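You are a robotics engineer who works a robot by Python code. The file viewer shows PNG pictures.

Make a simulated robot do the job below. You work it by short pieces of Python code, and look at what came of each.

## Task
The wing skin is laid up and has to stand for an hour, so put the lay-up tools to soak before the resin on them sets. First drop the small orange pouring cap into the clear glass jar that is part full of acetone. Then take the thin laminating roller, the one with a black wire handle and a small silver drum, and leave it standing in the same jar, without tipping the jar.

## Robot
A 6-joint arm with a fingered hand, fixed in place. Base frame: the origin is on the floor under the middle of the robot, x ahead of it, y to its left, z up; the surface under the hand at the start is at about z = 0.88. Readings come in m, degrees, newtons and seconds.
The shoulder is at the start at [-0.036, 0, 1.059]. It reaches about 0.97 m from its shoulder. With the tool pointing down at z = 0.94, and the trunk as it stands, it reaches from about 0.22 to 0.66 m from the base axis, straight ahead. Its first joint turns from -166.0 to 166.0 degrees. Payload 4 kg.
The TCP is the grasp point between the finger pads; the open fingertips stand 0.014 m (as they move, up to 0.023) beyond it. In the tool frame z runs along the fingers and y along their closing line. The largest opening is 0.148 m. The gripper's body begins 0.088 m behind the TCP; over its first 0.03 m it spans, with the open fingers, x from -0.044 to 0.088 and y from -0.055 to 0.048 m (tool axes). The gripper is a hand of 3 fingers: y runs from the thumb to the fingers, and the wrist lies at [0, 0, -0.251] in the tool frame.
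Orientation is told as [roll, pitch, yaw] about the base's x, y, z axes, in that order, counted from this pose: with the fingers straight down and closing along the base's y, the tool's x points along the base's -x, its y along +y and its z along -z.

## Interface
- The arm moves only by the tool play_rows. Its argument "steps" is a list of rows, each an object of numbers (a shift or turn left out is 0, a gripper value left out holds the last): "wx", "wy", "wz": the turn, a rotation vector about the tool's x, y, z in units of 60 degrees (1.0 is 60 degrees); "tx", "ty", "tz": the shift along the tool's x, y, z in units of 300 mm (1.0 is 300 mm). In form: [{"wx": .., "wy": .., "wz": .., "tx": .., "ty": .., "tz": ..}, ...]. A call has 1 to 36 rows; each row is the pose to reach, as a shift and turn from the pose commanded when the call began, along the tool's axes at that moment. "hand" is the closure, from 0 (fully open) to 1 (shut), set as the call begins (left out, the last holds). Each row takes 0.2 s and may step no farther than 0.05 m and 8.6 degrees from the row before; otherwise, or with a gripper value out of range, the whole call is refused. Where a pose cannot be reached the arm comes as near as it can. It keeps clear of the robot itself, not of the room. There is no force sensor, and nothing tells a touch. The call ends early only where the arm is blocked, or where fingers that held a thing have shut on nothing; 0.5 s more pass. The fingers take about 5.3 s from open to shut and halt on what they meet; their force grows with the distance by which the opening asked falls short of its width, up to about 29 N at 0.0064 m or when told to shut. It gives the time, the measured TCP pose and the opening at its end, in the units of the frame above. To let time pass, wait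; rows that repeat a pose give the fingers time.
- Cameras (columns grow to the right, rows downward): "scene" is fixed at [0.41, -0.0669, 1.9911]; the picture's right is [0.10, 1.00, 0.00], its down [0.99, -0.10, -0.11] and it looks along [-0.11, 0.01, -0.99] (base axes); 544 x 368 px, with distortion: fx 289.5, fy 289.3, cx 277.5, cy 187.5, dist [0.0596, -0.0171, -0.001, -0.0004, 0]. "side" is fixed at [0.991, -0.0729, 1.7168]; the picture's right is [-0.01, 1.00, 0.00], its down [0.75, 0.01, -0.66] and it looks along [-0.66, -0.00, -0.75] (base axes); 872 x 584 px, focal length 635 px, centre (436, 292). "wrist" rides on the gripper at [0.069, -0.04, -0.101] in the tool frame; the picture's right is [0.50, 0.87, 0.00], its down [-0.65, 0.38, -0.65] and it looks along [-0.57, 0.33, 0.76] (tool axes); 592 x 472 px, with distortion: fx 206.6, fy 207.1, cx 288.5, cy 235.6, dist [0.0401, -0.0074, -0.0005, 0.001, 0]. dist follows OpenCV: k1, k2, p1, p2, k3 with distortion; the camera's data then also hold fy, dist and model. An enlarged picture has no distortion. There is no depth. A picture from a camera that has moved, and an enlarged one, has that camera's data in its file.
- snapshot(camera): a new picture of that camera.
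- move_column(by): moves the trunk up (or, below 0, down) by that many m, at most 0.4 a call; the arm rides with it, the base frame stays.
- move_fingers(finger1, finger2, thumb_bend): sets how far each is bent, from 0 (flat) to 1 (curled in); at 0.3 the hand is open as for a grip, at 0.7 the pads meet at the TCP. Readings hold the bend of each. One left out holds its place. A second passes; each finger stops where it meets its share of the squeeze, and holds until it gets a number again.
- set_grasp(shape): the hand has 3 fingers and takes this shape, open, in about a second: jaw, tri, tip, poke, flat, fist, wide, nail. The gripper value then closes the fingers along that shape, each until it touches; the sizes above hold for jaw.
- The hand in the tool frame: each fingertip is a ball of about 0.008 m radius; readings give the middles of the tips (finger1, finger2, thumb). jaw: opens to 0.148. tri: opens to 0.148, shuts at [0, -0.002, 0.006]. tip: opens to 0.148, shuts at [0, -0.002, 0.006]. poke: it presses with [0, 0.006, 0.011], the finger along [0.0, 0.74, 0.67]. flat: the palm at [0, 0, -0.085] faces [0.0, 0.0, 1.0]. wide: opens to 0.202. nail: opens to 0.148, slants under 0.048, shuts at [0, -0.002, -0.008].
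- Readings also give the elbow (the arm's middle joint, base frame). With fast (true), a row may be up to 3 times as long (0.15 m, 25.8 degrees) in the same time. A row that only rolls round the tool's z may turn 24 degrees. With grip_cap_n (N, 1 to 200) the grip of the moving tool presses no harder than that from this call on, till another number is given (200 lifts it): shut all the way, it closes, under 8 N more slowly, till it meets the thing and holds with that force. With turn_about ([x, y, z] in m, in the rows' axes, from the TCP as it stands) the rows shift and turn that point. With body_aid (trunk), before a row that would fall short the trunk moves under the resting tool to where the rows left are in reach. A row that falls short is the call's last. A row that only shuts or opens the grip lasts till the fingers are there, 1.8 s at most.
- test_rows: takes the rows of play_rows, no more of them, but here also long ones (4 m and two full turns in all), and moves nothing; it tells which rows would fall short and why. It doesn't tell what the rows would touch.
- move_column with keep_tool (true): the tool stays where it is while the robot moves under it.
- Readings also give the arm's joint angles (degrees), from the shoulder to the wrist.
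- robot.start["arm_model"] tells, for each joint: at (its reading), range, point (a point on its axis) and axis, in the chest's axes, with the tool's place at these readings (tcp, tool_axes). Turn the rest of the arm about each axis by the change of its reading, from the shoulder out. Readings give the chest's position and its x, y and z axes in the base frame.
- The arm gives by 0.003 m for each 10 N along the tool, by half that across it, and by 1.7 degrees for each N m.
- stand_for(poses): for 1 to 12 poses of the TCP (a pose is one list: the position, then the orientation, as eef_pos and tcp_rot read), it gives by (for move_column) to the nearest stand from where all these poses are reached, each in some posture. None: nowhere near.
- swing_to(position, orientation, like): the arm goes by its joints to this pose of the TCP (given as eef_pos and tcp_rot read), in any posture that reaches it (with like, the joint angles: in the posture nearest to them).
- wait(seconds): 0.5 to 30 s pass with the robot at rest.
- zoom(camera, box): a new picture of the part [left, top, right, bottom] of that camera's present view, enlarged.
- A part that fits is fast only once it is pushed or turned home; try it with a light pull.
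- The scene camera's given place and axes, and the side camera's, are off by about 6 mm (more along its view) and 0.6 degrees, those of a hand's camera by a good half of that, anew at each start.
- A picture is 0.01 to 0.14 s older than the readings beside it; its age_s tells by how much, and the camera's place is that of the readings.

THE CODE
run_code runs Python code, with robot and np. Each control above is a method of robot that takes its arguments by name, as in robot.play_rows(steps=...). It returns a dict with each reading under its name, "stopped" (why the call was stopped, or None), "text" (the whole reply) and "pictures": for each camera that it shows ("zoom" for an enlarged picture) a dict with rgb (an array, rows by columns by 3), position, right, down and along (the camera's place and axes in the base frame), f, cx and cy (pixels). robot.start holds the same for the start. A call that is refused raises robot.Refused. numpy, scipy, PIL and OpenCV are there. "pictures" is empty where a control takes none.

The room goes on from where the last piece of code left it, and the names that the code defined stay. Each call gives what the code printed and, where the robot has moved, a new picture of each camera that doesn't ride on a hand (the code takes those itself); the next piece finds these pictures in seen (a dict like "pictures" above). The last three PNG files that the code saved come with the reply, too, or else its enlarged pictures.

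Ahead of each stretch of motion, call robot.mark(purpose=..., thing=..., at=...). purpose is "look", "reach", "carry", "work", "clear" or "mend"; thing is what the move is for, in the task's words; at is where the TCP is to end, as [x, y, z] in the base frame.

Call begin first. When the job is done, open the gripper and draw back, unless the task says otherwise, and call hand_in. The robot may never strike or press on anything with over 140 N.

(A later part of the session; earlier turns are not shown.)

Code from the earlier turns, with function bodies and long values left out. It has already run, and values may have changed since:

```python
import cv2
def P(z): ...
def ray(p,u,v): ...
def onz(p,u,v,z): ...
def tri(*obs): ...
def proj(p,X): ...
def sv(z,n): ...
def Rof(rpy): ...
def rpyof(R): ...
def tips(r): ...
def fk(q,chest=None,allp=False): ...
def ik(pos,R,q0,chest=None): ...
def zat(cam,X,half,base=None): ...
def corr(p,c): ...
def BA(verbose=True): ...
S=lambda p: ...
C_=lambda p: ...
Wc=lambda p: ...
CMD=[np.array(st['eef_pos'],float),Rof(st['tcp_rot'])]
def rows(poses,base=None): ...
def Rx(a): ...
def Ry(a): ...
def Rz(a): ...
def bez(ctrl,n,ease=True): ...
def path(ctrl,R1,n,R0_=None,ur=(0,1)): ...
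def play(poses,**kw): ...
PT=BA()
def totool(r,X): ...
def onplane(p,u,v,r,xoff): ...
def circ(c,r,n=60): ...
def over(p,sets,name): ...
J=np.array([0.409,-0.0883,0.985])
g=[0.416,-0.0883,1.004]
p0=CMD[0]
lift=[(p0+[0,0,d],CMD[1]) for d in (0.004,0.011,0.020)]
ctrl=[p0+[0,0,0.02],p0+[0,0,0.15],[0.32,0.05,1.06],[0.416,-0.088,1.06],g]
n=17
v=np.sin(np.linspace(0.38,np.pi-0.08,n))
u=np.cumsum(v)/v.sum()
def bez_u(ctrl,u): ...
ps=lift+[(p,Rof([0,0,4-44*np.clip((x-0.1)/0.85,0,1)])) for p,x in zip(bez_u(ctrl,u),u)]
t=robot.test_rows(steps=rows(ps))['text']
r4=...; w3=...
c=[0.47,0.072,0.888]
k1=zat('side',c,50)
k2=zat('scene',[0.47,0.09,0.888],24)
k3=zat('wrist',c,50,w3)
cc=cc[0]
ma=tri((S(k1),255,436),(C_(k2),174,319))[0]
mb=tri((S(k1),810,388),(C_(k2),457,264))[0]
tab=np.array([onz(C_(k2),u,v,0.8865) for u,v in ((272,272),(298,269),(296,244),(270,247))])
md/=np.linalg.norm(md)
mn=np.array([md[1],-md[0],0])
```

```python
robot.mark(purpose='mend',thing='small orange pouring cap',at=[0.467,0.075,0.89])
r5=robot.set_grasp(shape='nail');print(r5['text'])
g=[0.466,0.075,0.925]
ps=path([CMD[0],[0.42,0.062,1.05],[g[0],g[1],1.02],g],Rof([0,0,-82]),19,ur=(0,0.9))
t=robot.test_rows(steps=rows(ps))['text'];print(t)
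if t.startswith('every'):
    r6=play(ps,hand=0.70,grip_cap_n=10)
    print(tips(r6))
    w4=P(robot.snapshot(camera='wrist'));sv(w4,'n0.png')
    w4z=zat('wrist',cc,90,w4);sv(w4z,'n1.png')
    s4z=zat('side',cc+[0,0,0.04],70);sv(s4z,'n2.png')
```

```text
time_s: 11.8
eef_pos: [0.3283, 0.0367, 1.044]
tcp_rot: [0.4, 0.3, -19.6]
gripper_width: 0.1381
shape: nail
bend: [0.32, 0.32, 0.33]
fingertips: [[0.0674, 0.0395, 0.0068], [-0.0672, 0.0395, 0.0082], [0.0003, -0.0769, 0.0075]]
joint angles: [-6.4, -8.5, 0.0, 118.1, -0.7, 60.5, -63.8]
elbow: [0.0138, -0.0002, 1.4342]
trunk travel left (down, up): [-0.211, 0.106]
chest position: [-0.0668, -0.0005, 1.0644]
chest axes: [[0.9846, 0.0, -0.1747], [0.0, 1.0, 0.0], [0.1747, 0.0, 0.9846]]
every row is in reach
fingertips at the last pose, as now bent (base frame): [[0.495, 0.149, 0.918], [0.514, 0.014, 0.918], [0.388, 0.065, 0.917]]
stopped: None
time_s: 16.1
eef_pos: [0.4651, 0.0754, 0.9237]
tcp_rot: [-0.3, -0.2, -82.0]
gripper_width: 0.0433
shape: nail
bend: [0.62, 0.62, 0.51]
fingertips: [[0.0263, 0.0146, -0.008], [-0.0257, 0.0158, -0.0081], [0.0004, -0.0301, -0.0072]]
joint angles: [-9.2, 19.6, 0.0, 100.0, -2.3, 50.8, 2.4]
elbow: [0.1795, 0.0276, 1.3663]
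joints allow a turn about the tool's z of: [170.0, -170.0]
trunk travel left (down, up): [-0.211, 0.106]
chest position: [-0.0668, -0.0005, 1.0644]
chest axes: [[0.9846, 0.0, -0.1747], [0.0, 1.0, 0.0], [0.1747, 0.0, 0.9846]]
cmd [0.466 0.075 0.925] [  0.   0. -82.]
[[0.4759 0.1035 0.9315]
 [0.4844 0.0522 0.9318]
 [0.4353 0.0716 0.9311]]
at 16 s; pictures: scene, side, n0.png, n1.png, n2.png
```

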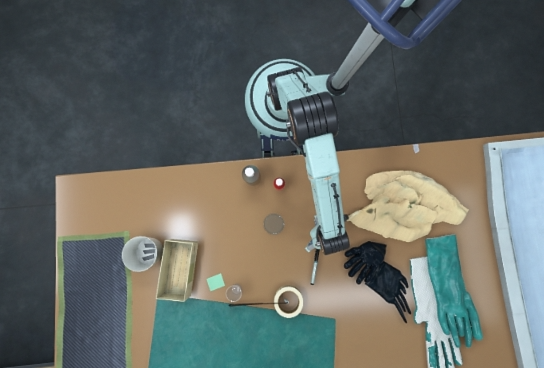

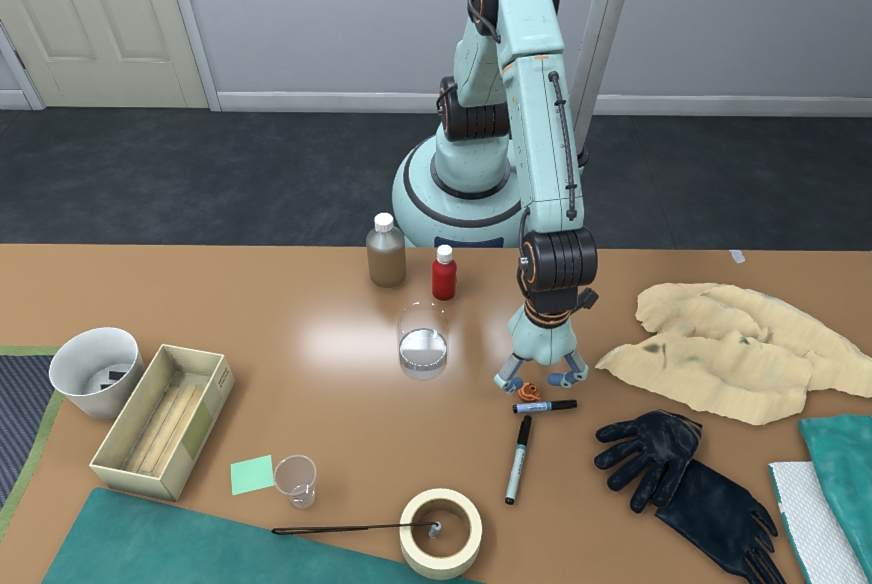

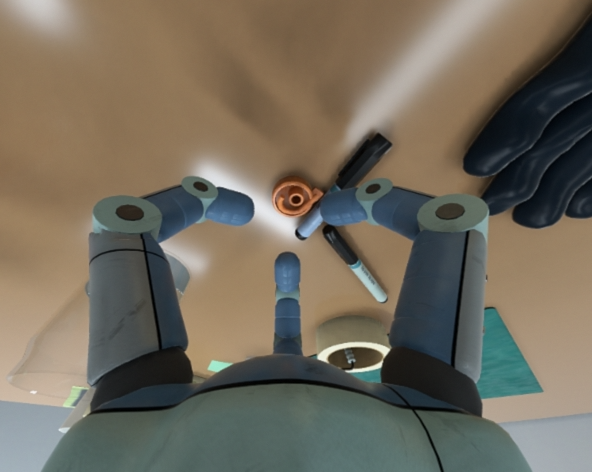

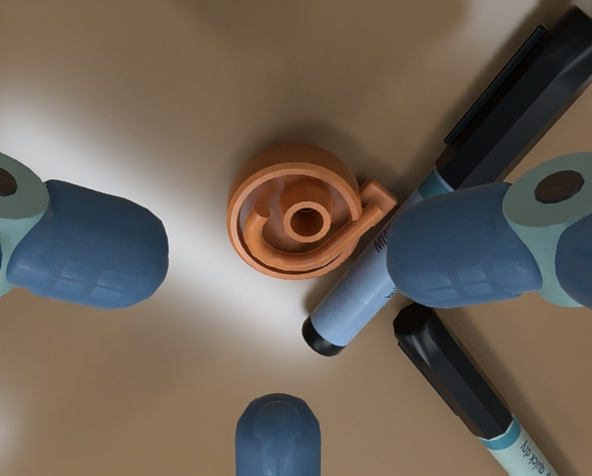

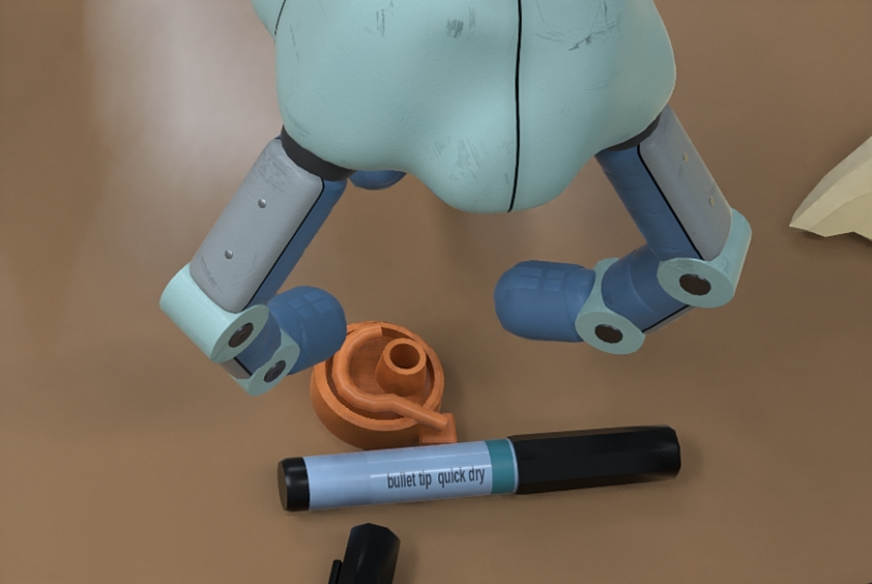

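```python
print('PIP',onplane(Wc(w4),129,212,r6,0.0095),'DIP',onplane(Wc(w4),199,186,r6,0.0095))
def onplane_f(p,u,v,r,ang,off):
    o,d=ray(p,u,v);R=Rof(r['tcp_rot'])@Rz(ang);o=R.T@(o-r['eef_pos']);d=R.T@d
    return o+d*(off-o[1])/d[1]
for off in (0.0095,-0.0095):
    print(off,'PIP',onplane_f(S(s4z),695,285,r6,30,off),'DIP',onplane_f(S(s4z),608,333,r6,30,off))
print('tip',onplane_f(S(s4z),532,299,r6,30,0))
cc=tri((S(k1),392,283),(C_(k2),241,225),(Wc(w4z),293,221));print(cc);cc=cc[0]
print('spout',tri((S(k1),427,256),(C_(k2),259,221),(Wc(w4z),307,222)))
tz=zat('side',tips(r6)[0],25);sv(tz,'n0.png')
tz2=zat('wrist',tips(r6)[2],45,w4);sv(tz2,'n1.png')
tz3=zat('wrist',cc,40,w4);sv(tz3,'n2.png')
```

```text
PIP [ 0.0095 -0.066  -0.0439] DIP [ 0.0095 -0.053  -0.0129]
0.0095 PIP [ 0.0651  0.0095 -0.0499] DIP [ 0.0501  0.0095 -0.0208]
-0.0095 PIP [ 0.0655 -0.0095 -0.0232] DIP [ 0.0499 -0.0095  0.0069]
tip [ 0.031   0.     -0.0102]
(array([0.4697, 0.0746, 0.8868]), [array([ 0.0008,  0.0001, -0.0005]), array([-0.0009,  0.0007,  0.    ]), array([ 0.0002, -0.0008,  0.0004])])
spout (array([0.469 , 0.0798, 0.8946]), [array([ 0.0007,  0.0001, -0.0004]), array([-0.0005,  0.0009,  0.0001]), array([-0.0002, -0.0009,  0.0003])])
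at 16 s; pictures: n0.png, n1.png, n2.png
```

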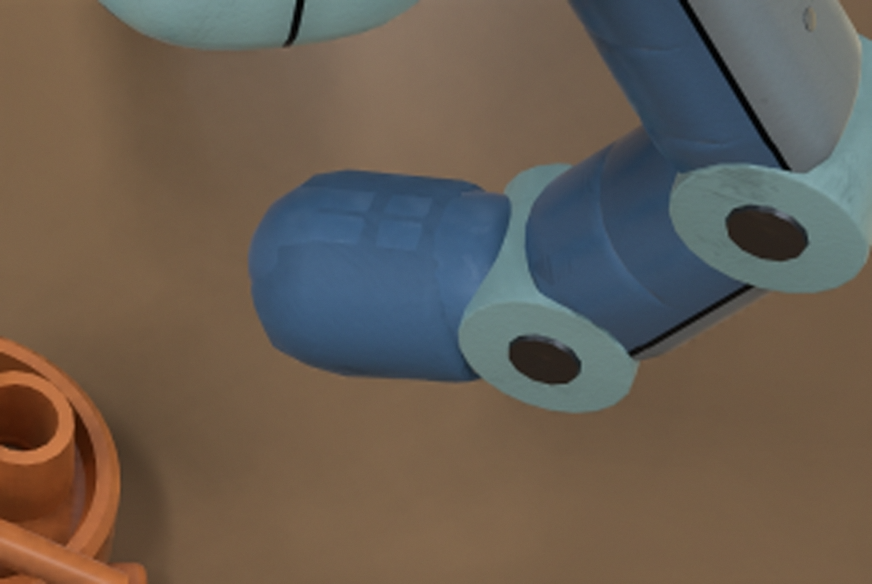

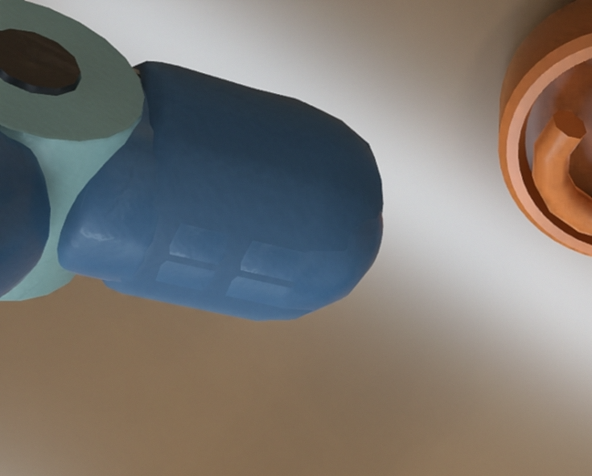

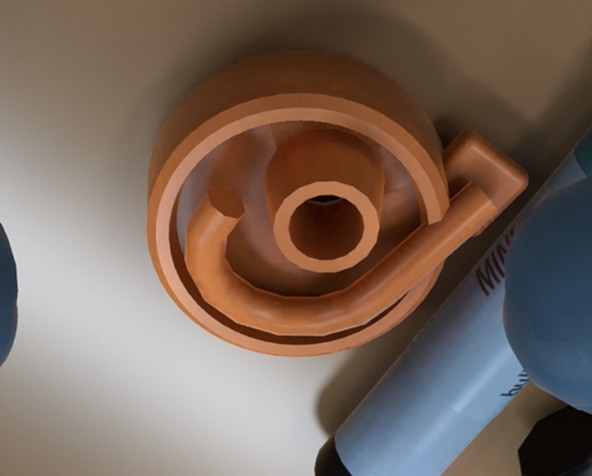

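```python
cc=np.array([0.4700,0.0745,0.8885])
nest=cc+mn*0.0005+md*(-0.0050);nest[2]=0.9005
R=Rof([0,0,-52])
f2=np.array([-0.0322,0.0188,0.0058])
g=nest+[0,0,0.012]-R@f2
print(g)
robot.mark(purpose='mend',thing='small orange pouring cap',at=[float(x) for x in nest-R@f2])
ps=path([CMD[0],[g[0],g[1],0.925],g],R,7)
r7=play(ps,hand=0.60)
print(tips(r7),nest)
w5=P(robot.snapshot(camera='wrist'))
w5z=zat('wrist',cc,60,w5);sv(w5z,'n1.png')
s5z=zat('side',cc+[0,0,0.02],55);sv(s5z,'n2.png')
```

```text
[0.4363 0.0834 0.9183]
stopped: None
time_s: 17.8
eef_pos: [0.4354, 0.0843, 0.9176]
tcp_rot: [-0.3, 0.0, -51.9]
gripper_width: 0.0591
shape: nail
bend: [0.56, 0.56, 0.46]
fingertips: [[0.0337, 0.0193, -0.0016], [-0.0327, 0.0186, -0.0006], [0.0, -0.0371, -0.0006]]
joint angles: [-10.9, 16.7, 0.0, 106.3, -2.8, 47.4, -25.4]
elbow: [0.1648, 0.0261, 1.3753]
joints allow a turn about the tool's z of: [190.0, -140.0]
trunk travel left (down, up): [-0.211, 0.106]
chest position: [-0.0669, -0.0004, 1.0644]
chest axes: [[0.9846, 0.0, -0.1747], [0.0, 1.0, -0.0001], [0.1747, 0.0001, 0.9846]]
cmd [0.4363 0.0834 0.9183] [  0.   0. -52.]
[[0.4298 0.1227 0.9191]
 [0.4702 0.07   0.9181]
 [0.4062 0.0614 0.9184]] [0.471  0.0696 0.9005]
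at 18 s; pictures: scene, side, n1.png, n2.png
```

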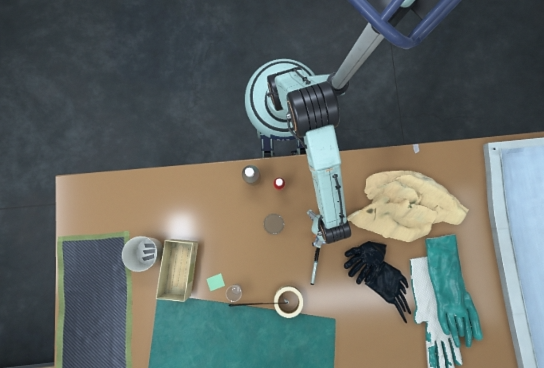

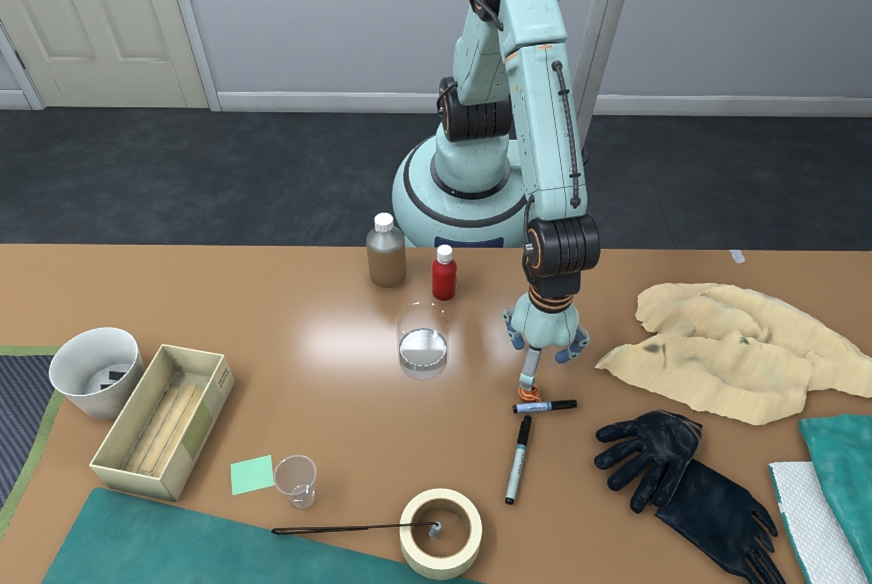

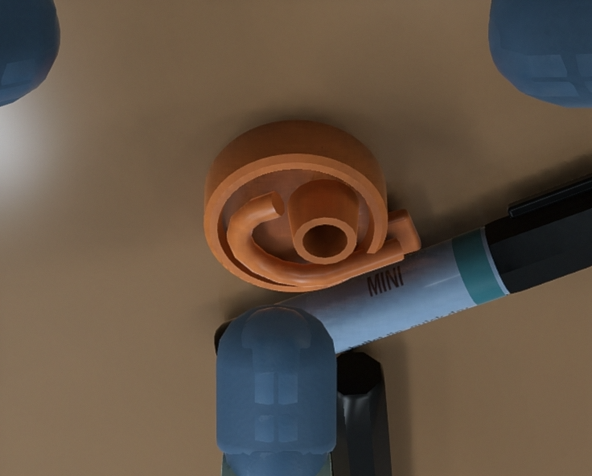

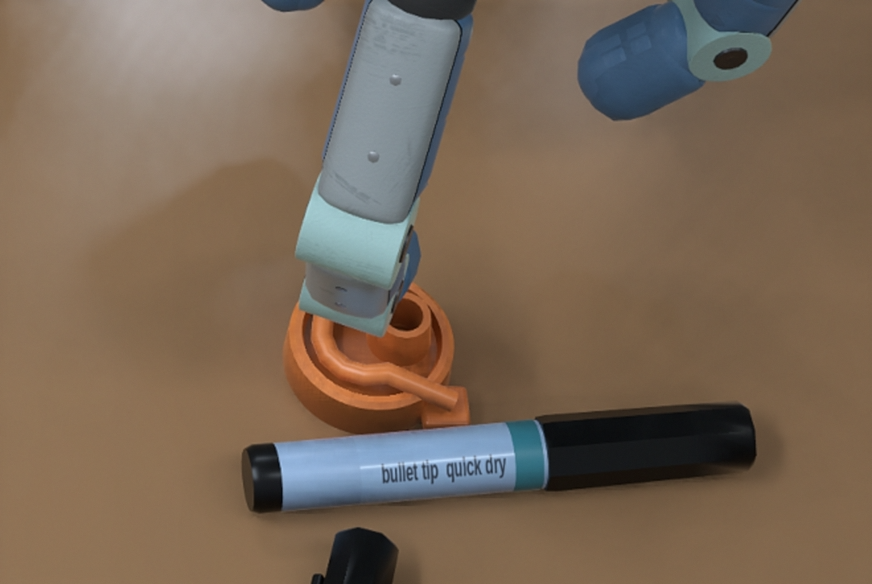

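```python
print(tri((S(k1),427,256),(Wc(w4z),307,222),(Wc(w5z),324,241)))
g=CMD[0]+[0.0005,0,-0.0195]
r8=play(path([CMD[0],g],CMD[1],4));print(tips(r8))
g2=g-0.042*mn-0.012*md
robot.mark(purpose='mend',thing='small orange pouring cap',at=[float(x) for x in g2])
r9=play(path([g,g2],CMD[1],7));print(tips(r9))
w6=P(robot.snapshot(camera='wrist'))
c2=cc+g2-g
w6z=zat('wrist',c2,70,w6);sv(w6z,'n1.png')
s6z=zat('side',c2+[0.01,0,0.0],55);sv(s6z,'n2.png')
```

```text
(array([0.4686, 0.0805, 0.8946]), [array([ 0.0004,  0.0007, -0.0001]), array([-0.0005, -0.0005,  0.    ]), array([ 0.0001, -0.0002,  0.0001])])
stopped: None
time_s: 19.0
eef_pos: [0.4365, 0.0845, 0.9007]
tcp_rot: [0.1, -0.4, -52.1]
gripper_width: 0.0583
shape: nail
bend: [0.56, 0.57, 0.46]
fingertips: [[0.0337, 0.0193, -0.0016], [-0.0317, 0.0191, -0.0026], [0.0, -0.0371, -0.0006]]
joint angles: [-10.8, 18.2, 0.0, 107.2, -3.2, 44.5, -25.1]
elbow: [0.1737, 0.0322, 1.3717]
joints allow a turn about the tool's z of: [190.0, -140.0]
trunk travel left (down, up): [-0.211, 0.106]
chest position: [-0.0672, -0.0006, 1.0645]
chest axes: [[0.9847, 0.0, -0.1744], [0.0, 1.0, 0.0001], [0.1744, -0.0001, 0.9847]]
cmd [0.4368 0.0834 0.8988] [  0.   0. -52.]
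[[0.431  0.123  0.9021]
 [0.471  0.0712 0.9036]
 [0.4072 0.0617 0.9012]]
stopped: None
time_s: 20.7
eef_pos: [0.3955, 0.0693, 0.9012]
tcp_rot: [0.2, -0.5, -51.8]
gripper_width: 0.0596
shape: nail
bend: [0.56, 0.56, 0.46]
fingertips: [[0.0337, 0.0193, -0.0016], [-0.0323, 0.0188, -0.0019], [0.0, -0.0371, -0.0006]]
joint angles: [-9.7, 13.2, 0.0, 116.0, -3.2, 40.6, -26.1]
elbow: [0.1468, 0.0227, 1.3862]
joints allow a turn about the tool's z of: [200.0, -140.0]
trunk travel left (down, up): [-0.211, 0.106]
chest position: [-0.0671, -0.0005, 1.0644]
chest axes: [[0.9847, 0.0, -0.1745], [0.0, 1.0, 0.0], [0.1745, 0.0, 0.9847]]
cmd [0.3962 0.0673 0.8988] [  0.   0. -52.]
[[0.3898 0.1077 0.9026]
 [0.4302 0.0556 0.9034]
 [0.3663 0.0464 0.9017]]
at 21 s; pictures: scene, side, n1.png, n2.png
```

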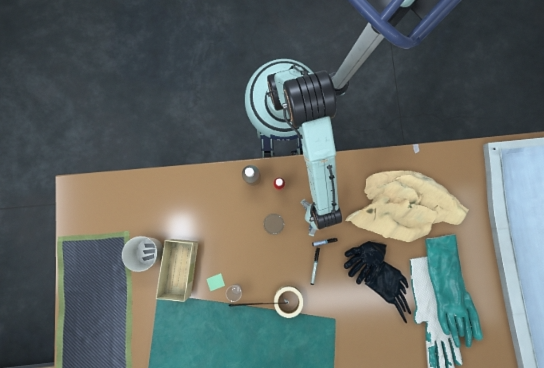

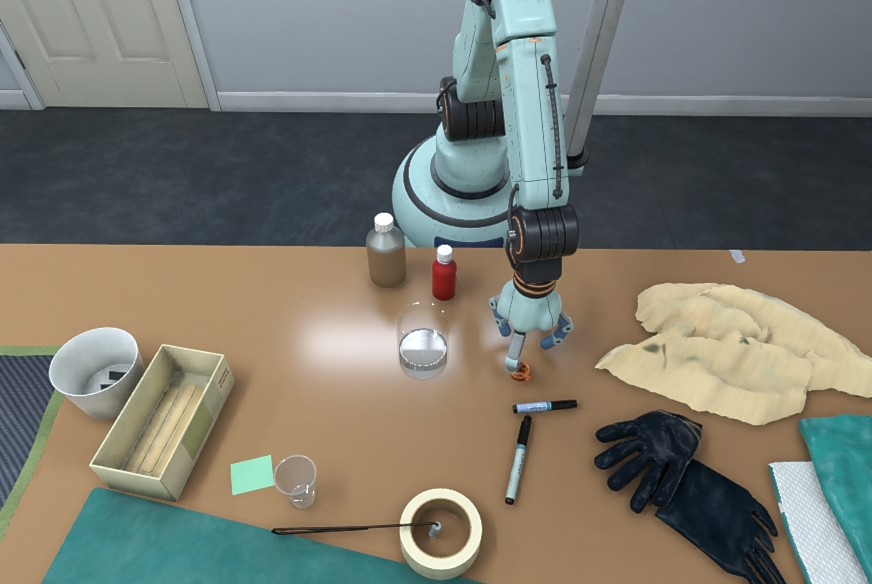

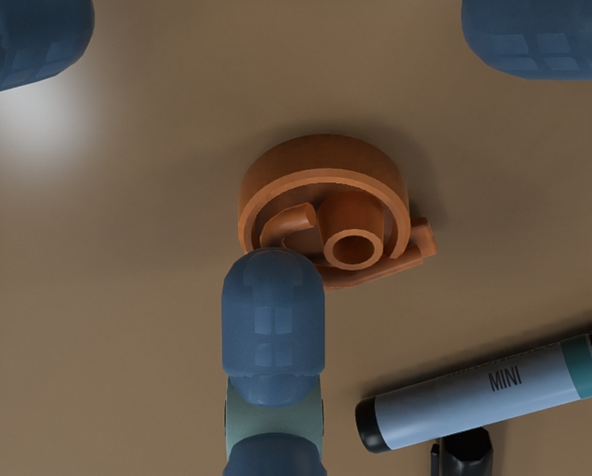

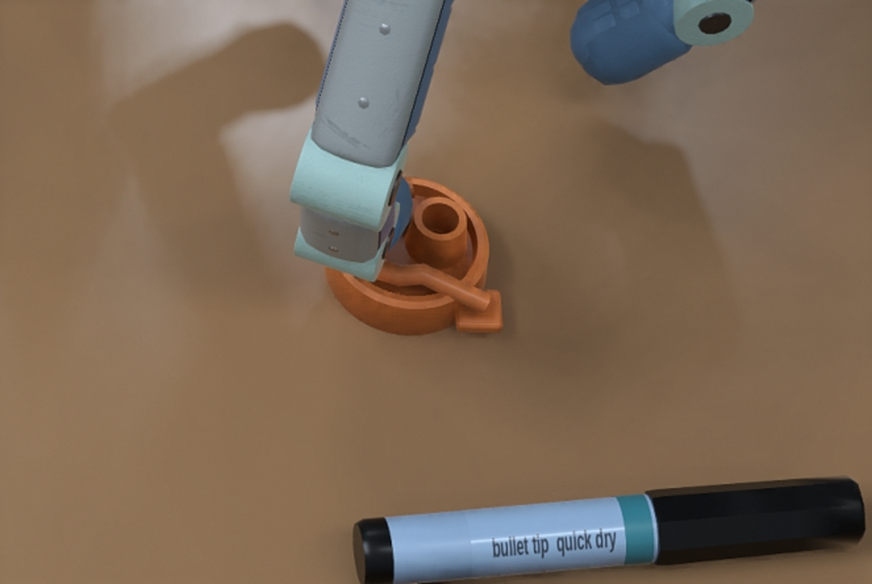

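```python
sp=tri((S(s6z),440,218),(Wc(w6z),353,249));print(sp)
sp0=tri((S(k1),427,256),(Wc(w5z),324,241))[0]
c0=tri((S(k1),392,283),(Wc(w5z),296,222))[0];print(c0)
c2=c0+sp[0]-sp0;print(c2, tri((S(s6z),408,243),(Wc(w6z),324,228))[0])
g=np.array([c2[0],c2[1],0.8870])
robot.mark(purpose='mend',thing='small orange pouring cap',at=[float(g[0]),float(g[1]),0.881])
p0=CMD[0]
ps=path([p0,p0+[0,0,0.016],[g[0],g[1],0.916],[g[0],g[1],0.914],g],Rof([0,0,-54]),11)
print(np.array([p for p,_ in ps]))
r10=play(ps,hand=0.685);print(tips(r10))
w7=P(robot.snapshot(camera='wrist'))
w7z=zat('wrist',c2,90,w7);sv(w7z,'n1.png')
s7z=zat('side',c2+[0.01,0,0.0],55);sv(s7z,'n2.png')
```

```text
(array([0.4294, 0.0691, 0.8959]), [array([ 0.0001,  0.0004, -0.    ]), array([-0.0001, -0.0004,  0.    ])])
[0.4689 0.0751 0.8869]
[0.43   0.0638 0.8881] [0.43   0.0636 0.888 ]
[[0.3963 0.0673 0.9002]
 [0.3976 0.0672 0.9038]
 [0.4016 0.0668 0.9079]
 [0.408  0.0661 0.911 ]
 [0.4158 0.0653 0.9125]
 [0.4237 0.0645 0.9111]
 [0.4286 0.064  0.9051]
 [0.4298 0.0639 0.898 ]
 [0.43   0.0638 0.8923]
 [0.43   0.0638 0.8884]
 [0.43   0.0638 0.887 ]]
stopped: None
time_s: 23.4
eef_pos: [0.4304, 0.0637, 0.8869]
tcp_rot: [-0.1, -0.2, -54.2]
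gripper_width: 0.0473
shape: nail
bend: [0.61, 0.61, 0.5]
fingertips: [[0.0271, 0.0152, -0.0088], [-0.0269, 0.0152, -0.0075], [-0.0001, -0.0308, -0.0076]]
joint angles: [-8.4, 18.5, 0.0, 109.8, -2.5, 41.9, -25.7]
elbow: [0.1748, 0.0253, 1.3687]
joints allow a turn about the tool's z of: [200.0, -140.0]
trunk travel left (down, up): [-0.211, 0.106]
chest position: [-0.0668, -0.0005, 1.0645]
chest axes: [[0.9846, 0.0, -0.1748], [0.0, 1.0, 0.0], [0.1748, 0.0, 0.9846]]
cmd [0.43   0.0638 0.887 ] [  0.   0. -54.]
[[0.4269 0.0946 0.8956]
 [0.4585 0.0508 0.8945]
 [0.4055 0.0456 0.8946]]
at 23 s; pictures: scene, side, n1.png, n2.png
```

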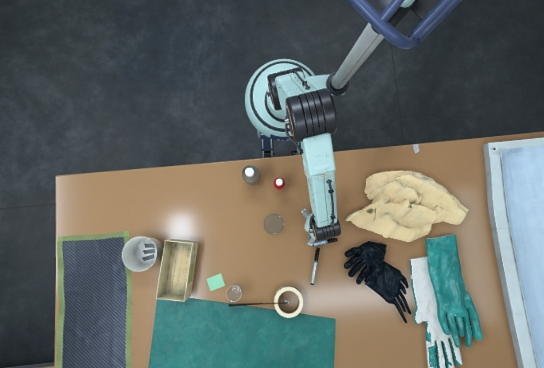

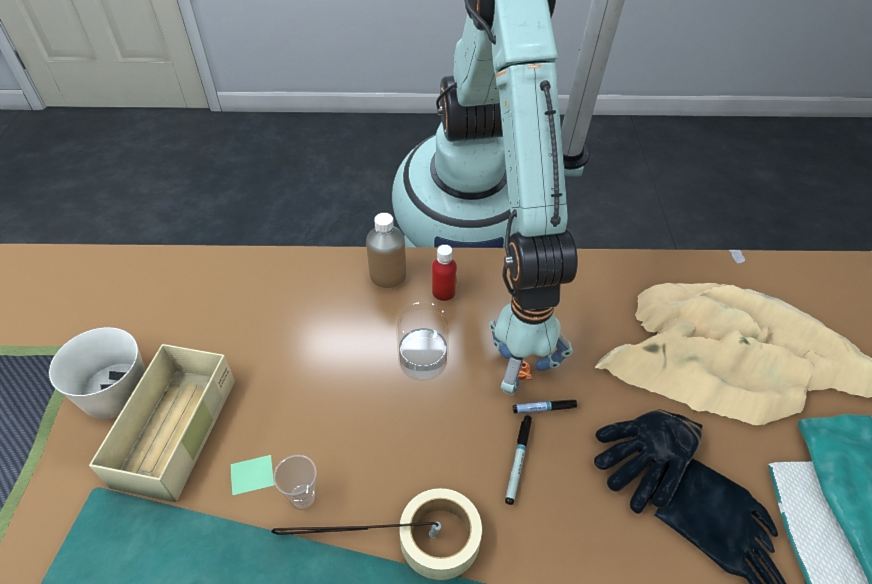

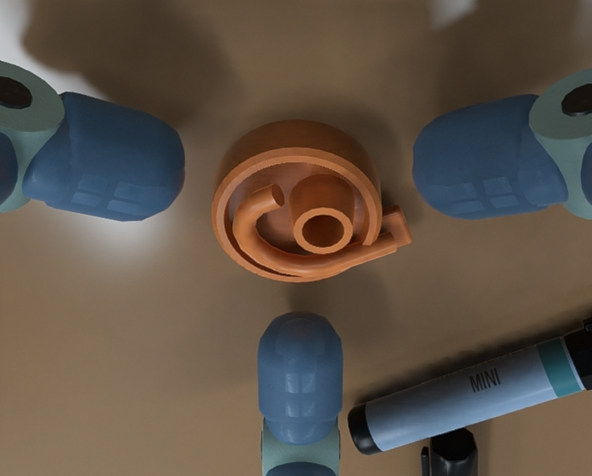

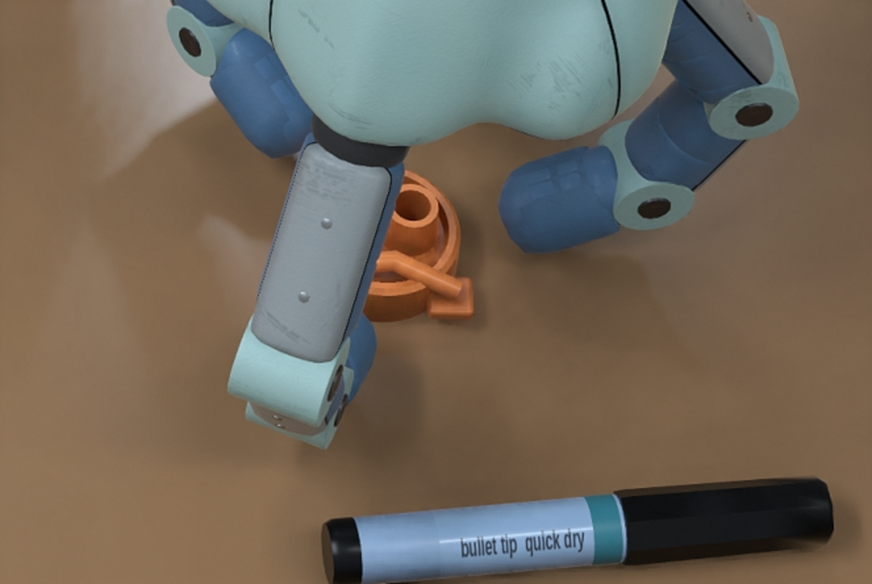

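```python
g=np.array([0.4298,0.0638,0.8785])
r11=play(path([CMD[0],g],CMD[1],3));print(tips(r11))
r12=play([(g,CMD[1])],hand=1.0,grip_cap_n=5);print(tips(r12))
w8=P(robot.snapshot(camera='wrist'))
w8z=zat('wrist',c2,70,w8);sv(w8z,'n1.png')
s8z=zat('side',c2+[0.0,0,0.0],40);sv(s8z,'n2.png')
```

```text
stopped: None
time_s: 24.2
eef_pos: [0.4309, 0.0651, 0.8798]
tcp_rot: [0.0, -0.2, -54.2]
gripper_width: 0.0473
shape: nail
bend: [0.62, 0.61, 0.5]
fingertips: [[0.0271, 0.0152, -0.0088], [-0.0269, 0.0152, -0.0075], [-0.0001, -0.0308, -0.0076]]
joint angles: [-8.4, 19.2, 0.0, 109.9, -2.5, 40.8, -25.7]
elbow: [0.1782, 0.0229, 1.3687]
joints allow a turn about the tool's z of: [200.0, -140.0]
trunk travel left (down, up): [-0.211, 0.106]
chest position: [-0.0671, -0.0005, 1.0645]
chest axes: [[0.9847, 0.0, -0.1745], [0.0, 1.0, 0.0], [0.1745, 0.0, 0.9847]]
cmd [0.4298 0.0638 0.8785] [  0.   0. -54.]
[[0.4274 0.096  0.8885]
 [0.4589 0.0522 0.8874]
 [0.406  0.047  0.8874]]
stopped: None
time_s: 25.7
eef_pos: [0.4293, 0.0652, 0.8788]
tcp_rot: [-0.1, -0.2, -54.2]
gripper_width: 0.0303
shape: nail
bend: [0.68, 0.68, 0.55]
fingertips: [[0.019, 0.0108, -0.009], [-0.0185, 0.01, -0.0095], [0.0001, -0.0223, -0.0095]]
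joint angles: [-8.4, 19.4, 0.0, 110.0, -2.6, 40.7, -25.7]
elbow: [0.1796, 0.0236, 1.3665]
joints allow a turn about the tool's z of: [200.0, -140.0]
trunk travel left (down, up): [-0.211, 0.106]
chest position: [-0.0668, -0.0005, 1.0644]
chest axes: [[0.9846, 0.0, -0.1747], [0.0, 1.0, 0.0], [0.1747, 0.0, 0.9846]]
cmd [0.4298 0.0638 0.8785] [  0.   0. -54.]
[[0.4269 0.087  0.8877]
 [0.4482 0.0561 0.8883]
 [0.4111 0.0523 0.8883]]
at 26 s; pictures: scene, side, n1.png, n2.png
```

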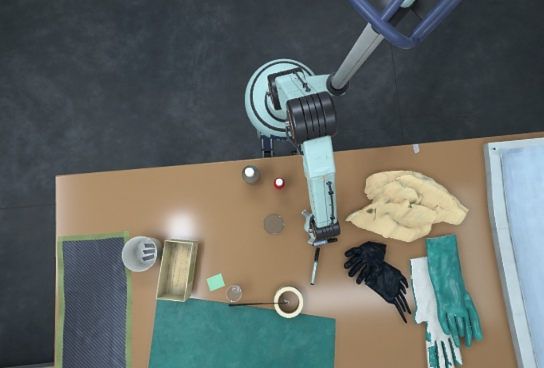

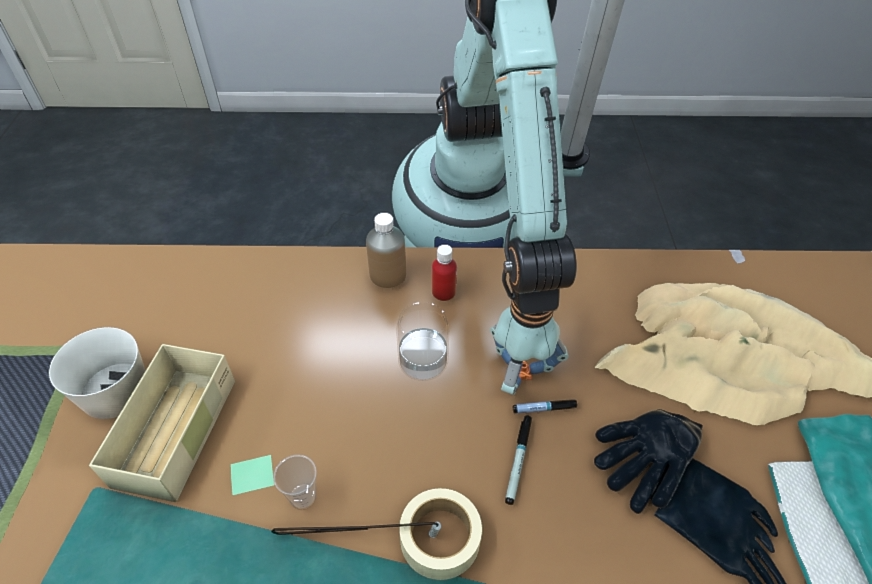

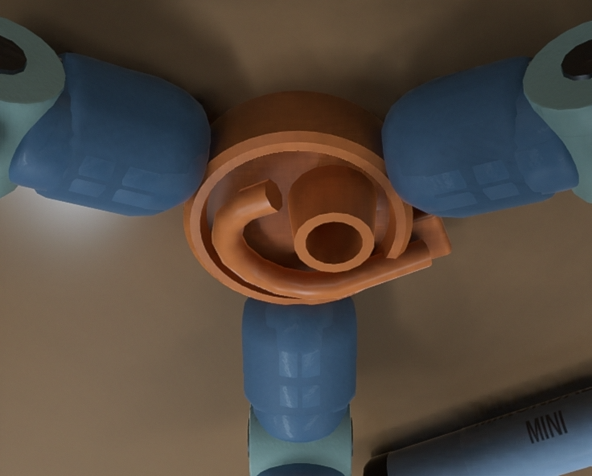

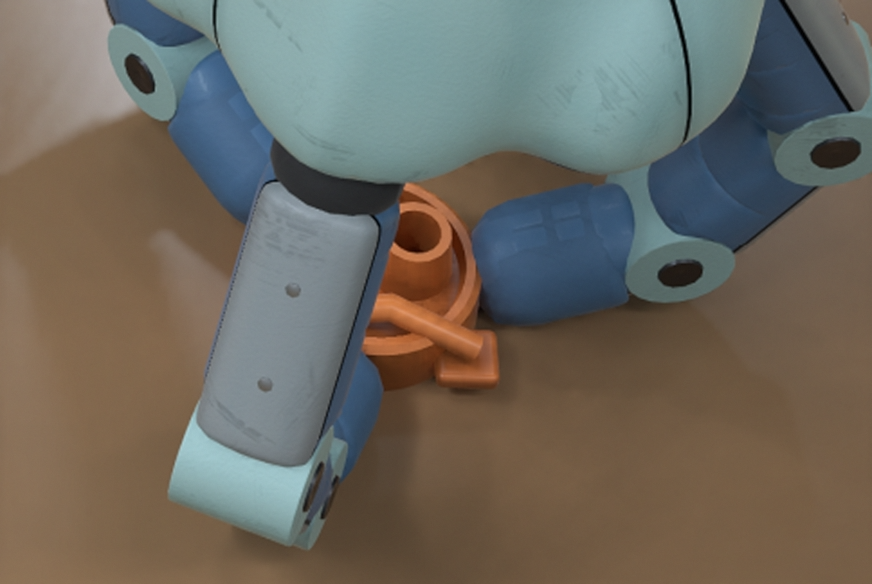

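```python
print(tri((S(s8z),416,231),(Wc(w8z),334,243)))
p0=CMD[0].copy()
robot.mark(purpose='carry',thing='small orange pouring cap',at=[0.414,-0.088,0.991])
r13=play([(p0+[0,0,d],CMD[1]) for d in (0.004,0.012,0.020)]);print(tips(r13))
u,v=proj(w8,c2);box=[int(round(u-70)),int(round(v-70*472/592)),int(round(u+70)),int(round(v+70*472/592))]
w9z=P(robot.zoom(camera='wrist',box=box));sv(w9z,'n0.png')
s9z=zat('side',c2+[0.0,0,0.02],40);sv(s9z,'n2.png')
def shift(a,b,bx):
    x0,y0,x1,y1=bx;A=cv2.cvtColor(a['rgb'],cv2.COLOR_RGB2GRAY);B=cv2.cvtColor(b['rgb'],cv2.COLOR_RGB2GRAY)
    m=cv2.matchTemplate(B,A[y0:y1,x0:x1],cv2.TM_CCOEFF_NORMED);_,mx,_,l=cv2.minMaxLoc(m);return l[0]-x0,l[1]-y0,round(mx,3)
print(shift(w8z,w9z,(285,205,385,280)),shift(w8z,w9z,(120,90,215,200)),shift(w8z,w9z,(380,90,480,200)))
```

```text
(array([0.4273, 0.0705, 0.8962]), [array([ 0.0002,  0.0007, -0.    ]), array([-0.0002, -0.0007,  0.    ])])
stopped: None
time_s: 26.7
eef_pos: [0.4301, 0.0645, 0.8991]
tcp_rot: [-0.1, -0.2, -54.2]
gripper_width: 0.0293
shape: nail
bend: [0.68, 0.68, 0.55]
fingertips: [[0.019, 0.0108, -0.009], [-0.0195, 0.0107, -0.0085], [0.0001, -0.0223, -0.0095]]
joint angles: [-8.4, 17.2, 0.0, 109.4, -2.5, 43.5, -25.8]
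elbow: [0.1633, 0.0226, 1.3756]
joints allow a turn about the tool's z of: [200.0, -140.0]
trunk travel left (down, up): [-0.211, 0.106]
chest position: [-0.0669, -0.0005, 1.0644]
chest axes: [[0.9846, 0.0, -0.1747], [0.0, 1.0, 0.0], [0.1747, 0.0, 0.9846]]
cmd [0.4298 0.0638 0.8985] [  0.   0. -54.]
[[0.4277 0.0863 0.908 ]
 [0.4502 0.055  0.9076]
 [0.4119 0.0516 0.9086]]
(1, -2, 0.99) (-8, 14, 0.913) (2, 1, 0.888)
at 27 s; pictures: scene, side, n0.png, n2.png
```

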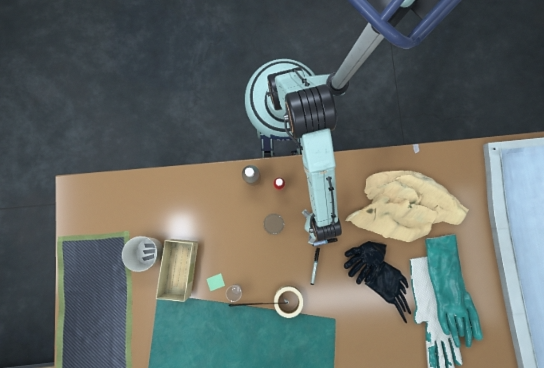

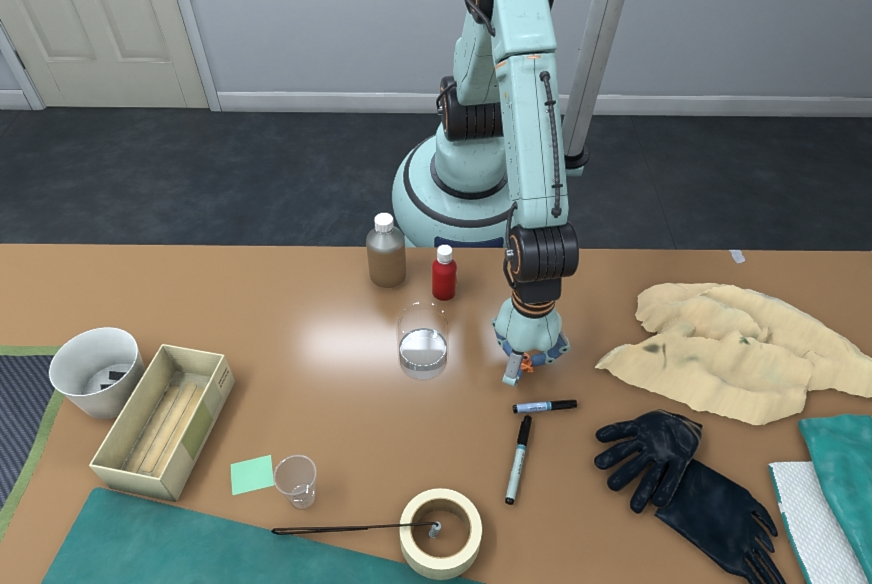

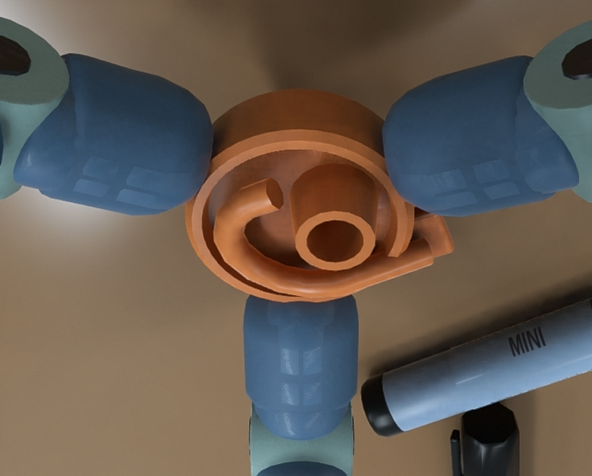

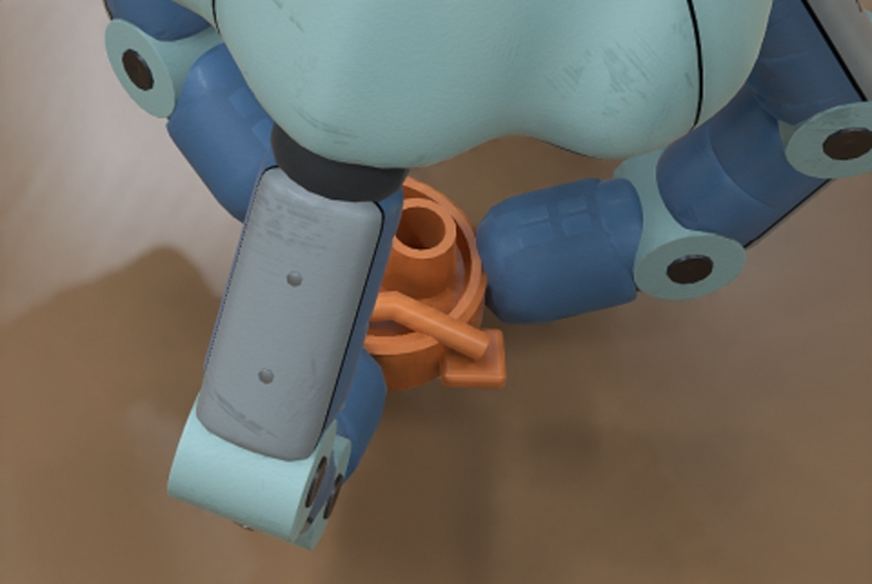

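```python
r=robot.wait(seconds=1.5);print(r['time_s'],r['gripper_width'],r['fingertips'])
w10z=P(robot.zoom(camera='wrist',box=box));sv(w10z,'n0.png')
print(shift(w9z,w10z,(285,205,385,280)),shift(w9z,w10z,(0,20,110,150)),shift(w9z,w10z,(490,30,590,150)))
```

```text
28.2 0.0293 [[0.019, 0.0108, -0.009], [-0.0195, 0.0107, -0.0085], [0.0001, -0.0223, -0.0095]]
(0, 0, 1.0) (0, 0, 0.999) (0, 0, 0.999)
at 28 s; pictures: scene, side, n0.png
```

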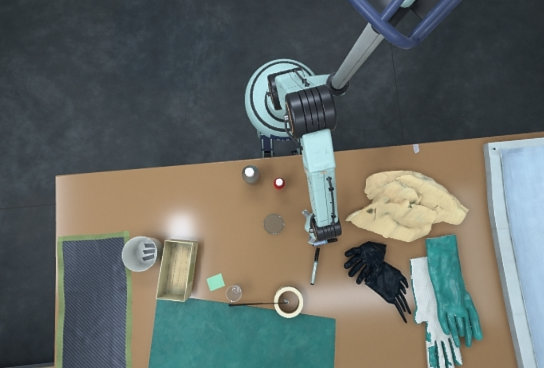

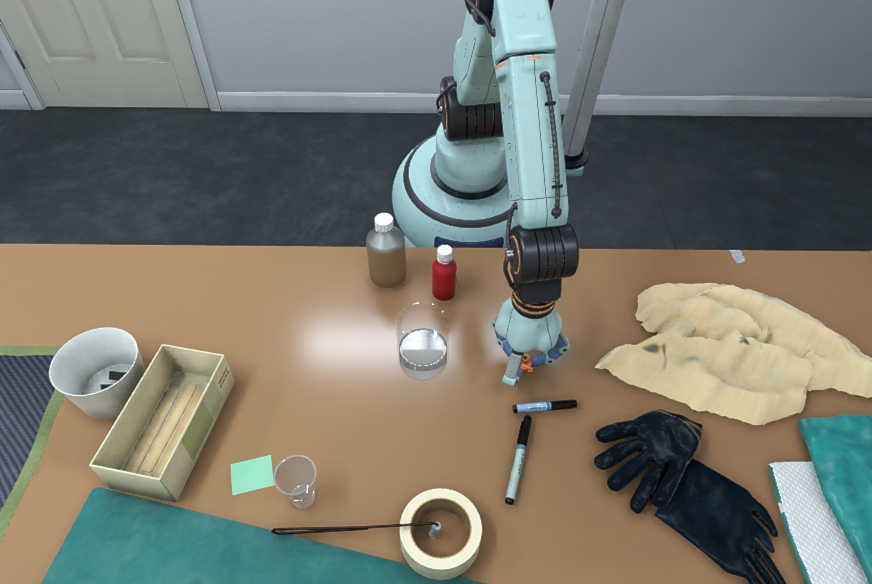

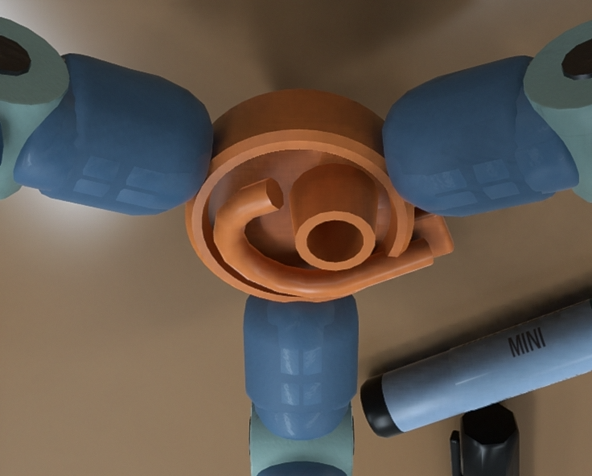

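```python
g=np.array([0.402,-0.089,0.993]);p0=CMD[0]
ps=path([p0,[p0[0],p0[1],1.04],[p0[0],p0[1]-0.02,1.04],[g[0],g[1],1.04],g],Rof([0,0,-62]),17)
print(np.array([p for p,_ in ps]))
t=robot.test_rows(steps=rows(ps))['text'];print(t)
if t.startswith('every'):
    robot.mark(purpose='carry',thing='small orange pouring cap',at=[float(x) for x in g])
    r14=play(ps)
    w11=P(robot.snapshot(camera='wrist'));sv(w11,'n0.png')
    w11z=zat('wrist',J-[0,0,0.02],110,w11);over(Wc(w11z),[circ(J,0.036),circ(J,0.033)],'n1.png')
    s11z=zat('side',J,85);over(S(s11z),[circ(J,0.036)],'n2.png')
```

```text
[[ 0.4298  0.0638  0.9012]
 [ 0.4298  0.0638  0.9089]
 [ 0.4298  0.0636  0.9208]
 [ 0.4298  0.063   0.9364]
 [ 0.4296  0.0615  0.9549]
 [ 0.4293  0.0582  0.9754]
 [ 0.4283  0.051   0.9967]
 [ 0.4261  0.0369  1.0152]
 [ 0.4225  0.0163  1.0262]
 [ 0.4183 -0.0064  1.0301]
 [ 0.4141 -0.0285  1.0295]
 [ 0.4102 -0.0487  1.0258]
 [ 0.4067 -0.0659  1.0199]
 [ 0.4041 -0.079   1.0119]
 [ 0.4025 -0.0865  1.0029]
 [ 0.402  -0.0888  0.9957]
 [ 0.402  -0.089   0.993 ]]
every row is in reach
fingertips at the last pose, as now bent (base frame): [[0.402, -0.066, 1.002], [0.42, -0.099, 1.002], [0.381, -0.099, 1.002]]
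stopped: None
time_s: 31.9
eef_pos: [0.401, -0.0865, 0.992]
tcp_rot: [-0.3, 0.1, -62.0]
gripper_width: 0.0284
shape: nail
bend: [0.69, 0.69, 0.55]
fingertips: [[0.0192, 0.0087, -0.0087], [-0.0186, 0.0095, -0.0086], [-0.0004, -0.0226, -0.0081]]
joint angles: [12.2, 6.3, 0.0, 108.2, 2.3, 55.9, -41.3]
elbow: [0.1038, -0.016, 1.4118]
joints allow a turn about the tool's z of: [210.0, -130.0]
trunk travel left (down, up): [-0.211, 0.106]
chest position: [-0.0668, -0.0005, 1.0645]
chest axes: [[0.9846, 0.0, -0.1748], [0.0, 1.0, 0.0], [0.1748, 0.0, 0.9846]]
cmd [ 0.402 -0.089  0.993] [  0.   0. -62.]
at 32 s; pictures: scene, side, n0.png, n1.png, n2.png
```

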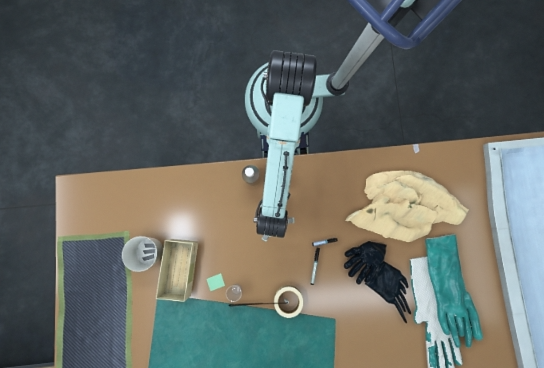

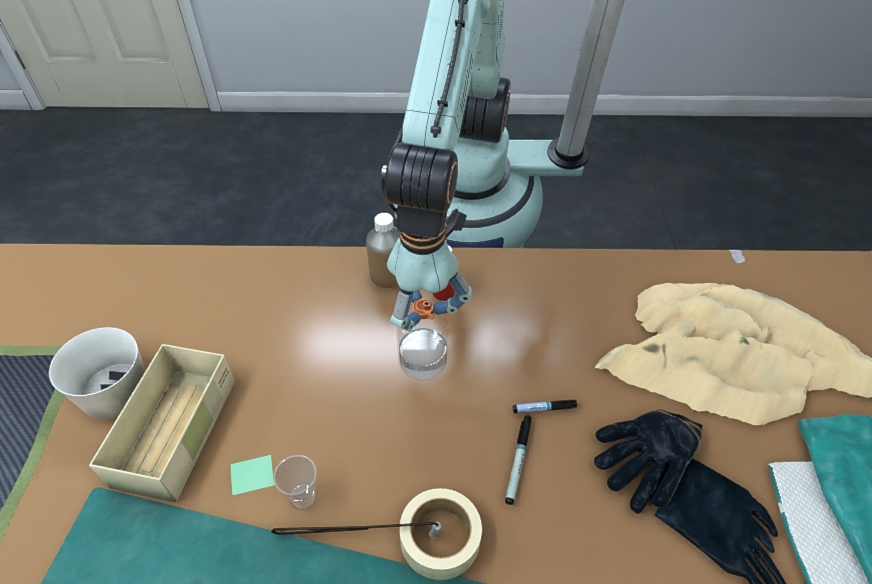

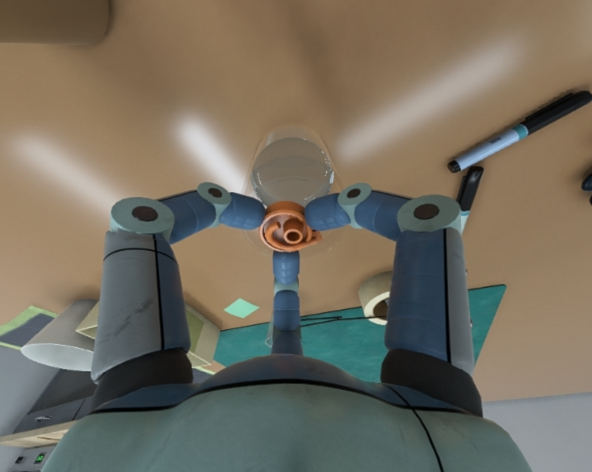

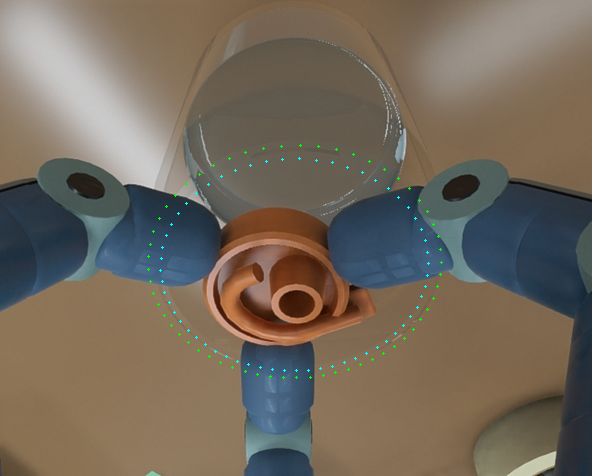

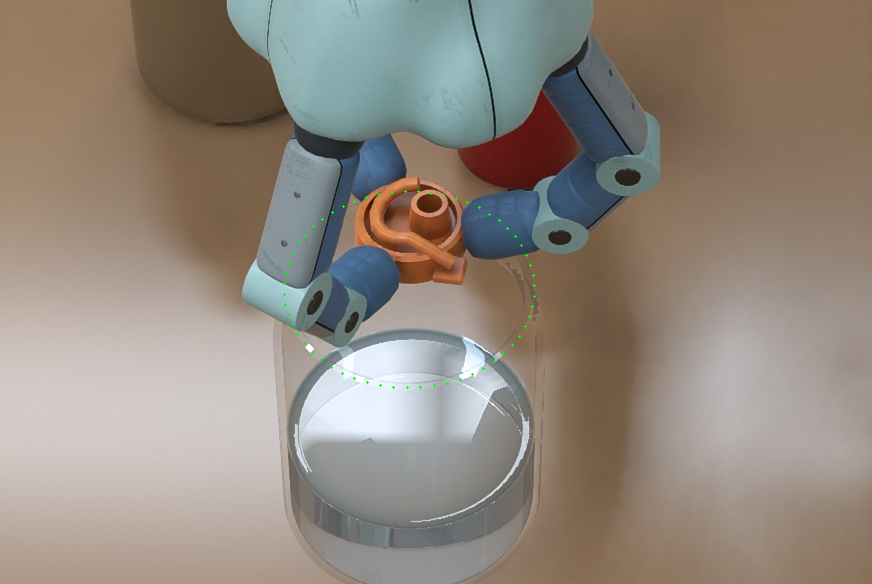

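```python
robot.mark(purpose='clear',thing='small orange pouring cap',at=[float(x) for x in CMD[0]])
r15=play([(CMD[0],CMD[1])],hand=0.69)
w12=P(robot.snapshot(camera='wrist'))
w12z=zat('wrist',J-[0,0,0.07],70,w12);sv(w12z,'n1.png')
s12z=zat('side',J-[0,0,0.06],65);sv(s12z,'n2.png')
w12r=zat('wrist',[0.687,-0.17,0.91],75,w12);sv(w12r,'n0.png')
```

```text
stopped: None
time_s: 33.0
eef_pos: [0.4008, -0.0864, 0.9922]
tcp_rot: [-0.3, 0.1, -62.0]
gripper_width: 0.0478
shape: nail
bend: [0.62, 0.61, 0.5]
fingertips: [[0.0266, 0.0147, -0.0077], [-0.0269, 0.0156, -0.0079], [-0.0004, -0.0324, -0.0077]]
joint angles: [12.2, 6.3, 0.0, 108.3, 2.3, 55.9, -41.3]
elbow: [0.1038, -0.016, 1.4118]
joints allow a turn about the tool's z of: [210.0, -130.0]
trunk travel left (down, up): [-0.211, 0.106]
chest position: [-0.0668, -0.0005, 1.0644]
chest axes: [[0.9846, 0.0, -0.1747], [0.0, 1.0, 0.0], [0.1747, 0.0, 0.9846]]
cmd [ 0.402 -0.089  0.993] [  0.   0. -62.]
at 33 s; pictures: scene, side, n1.png, n2.png, n0.png
```

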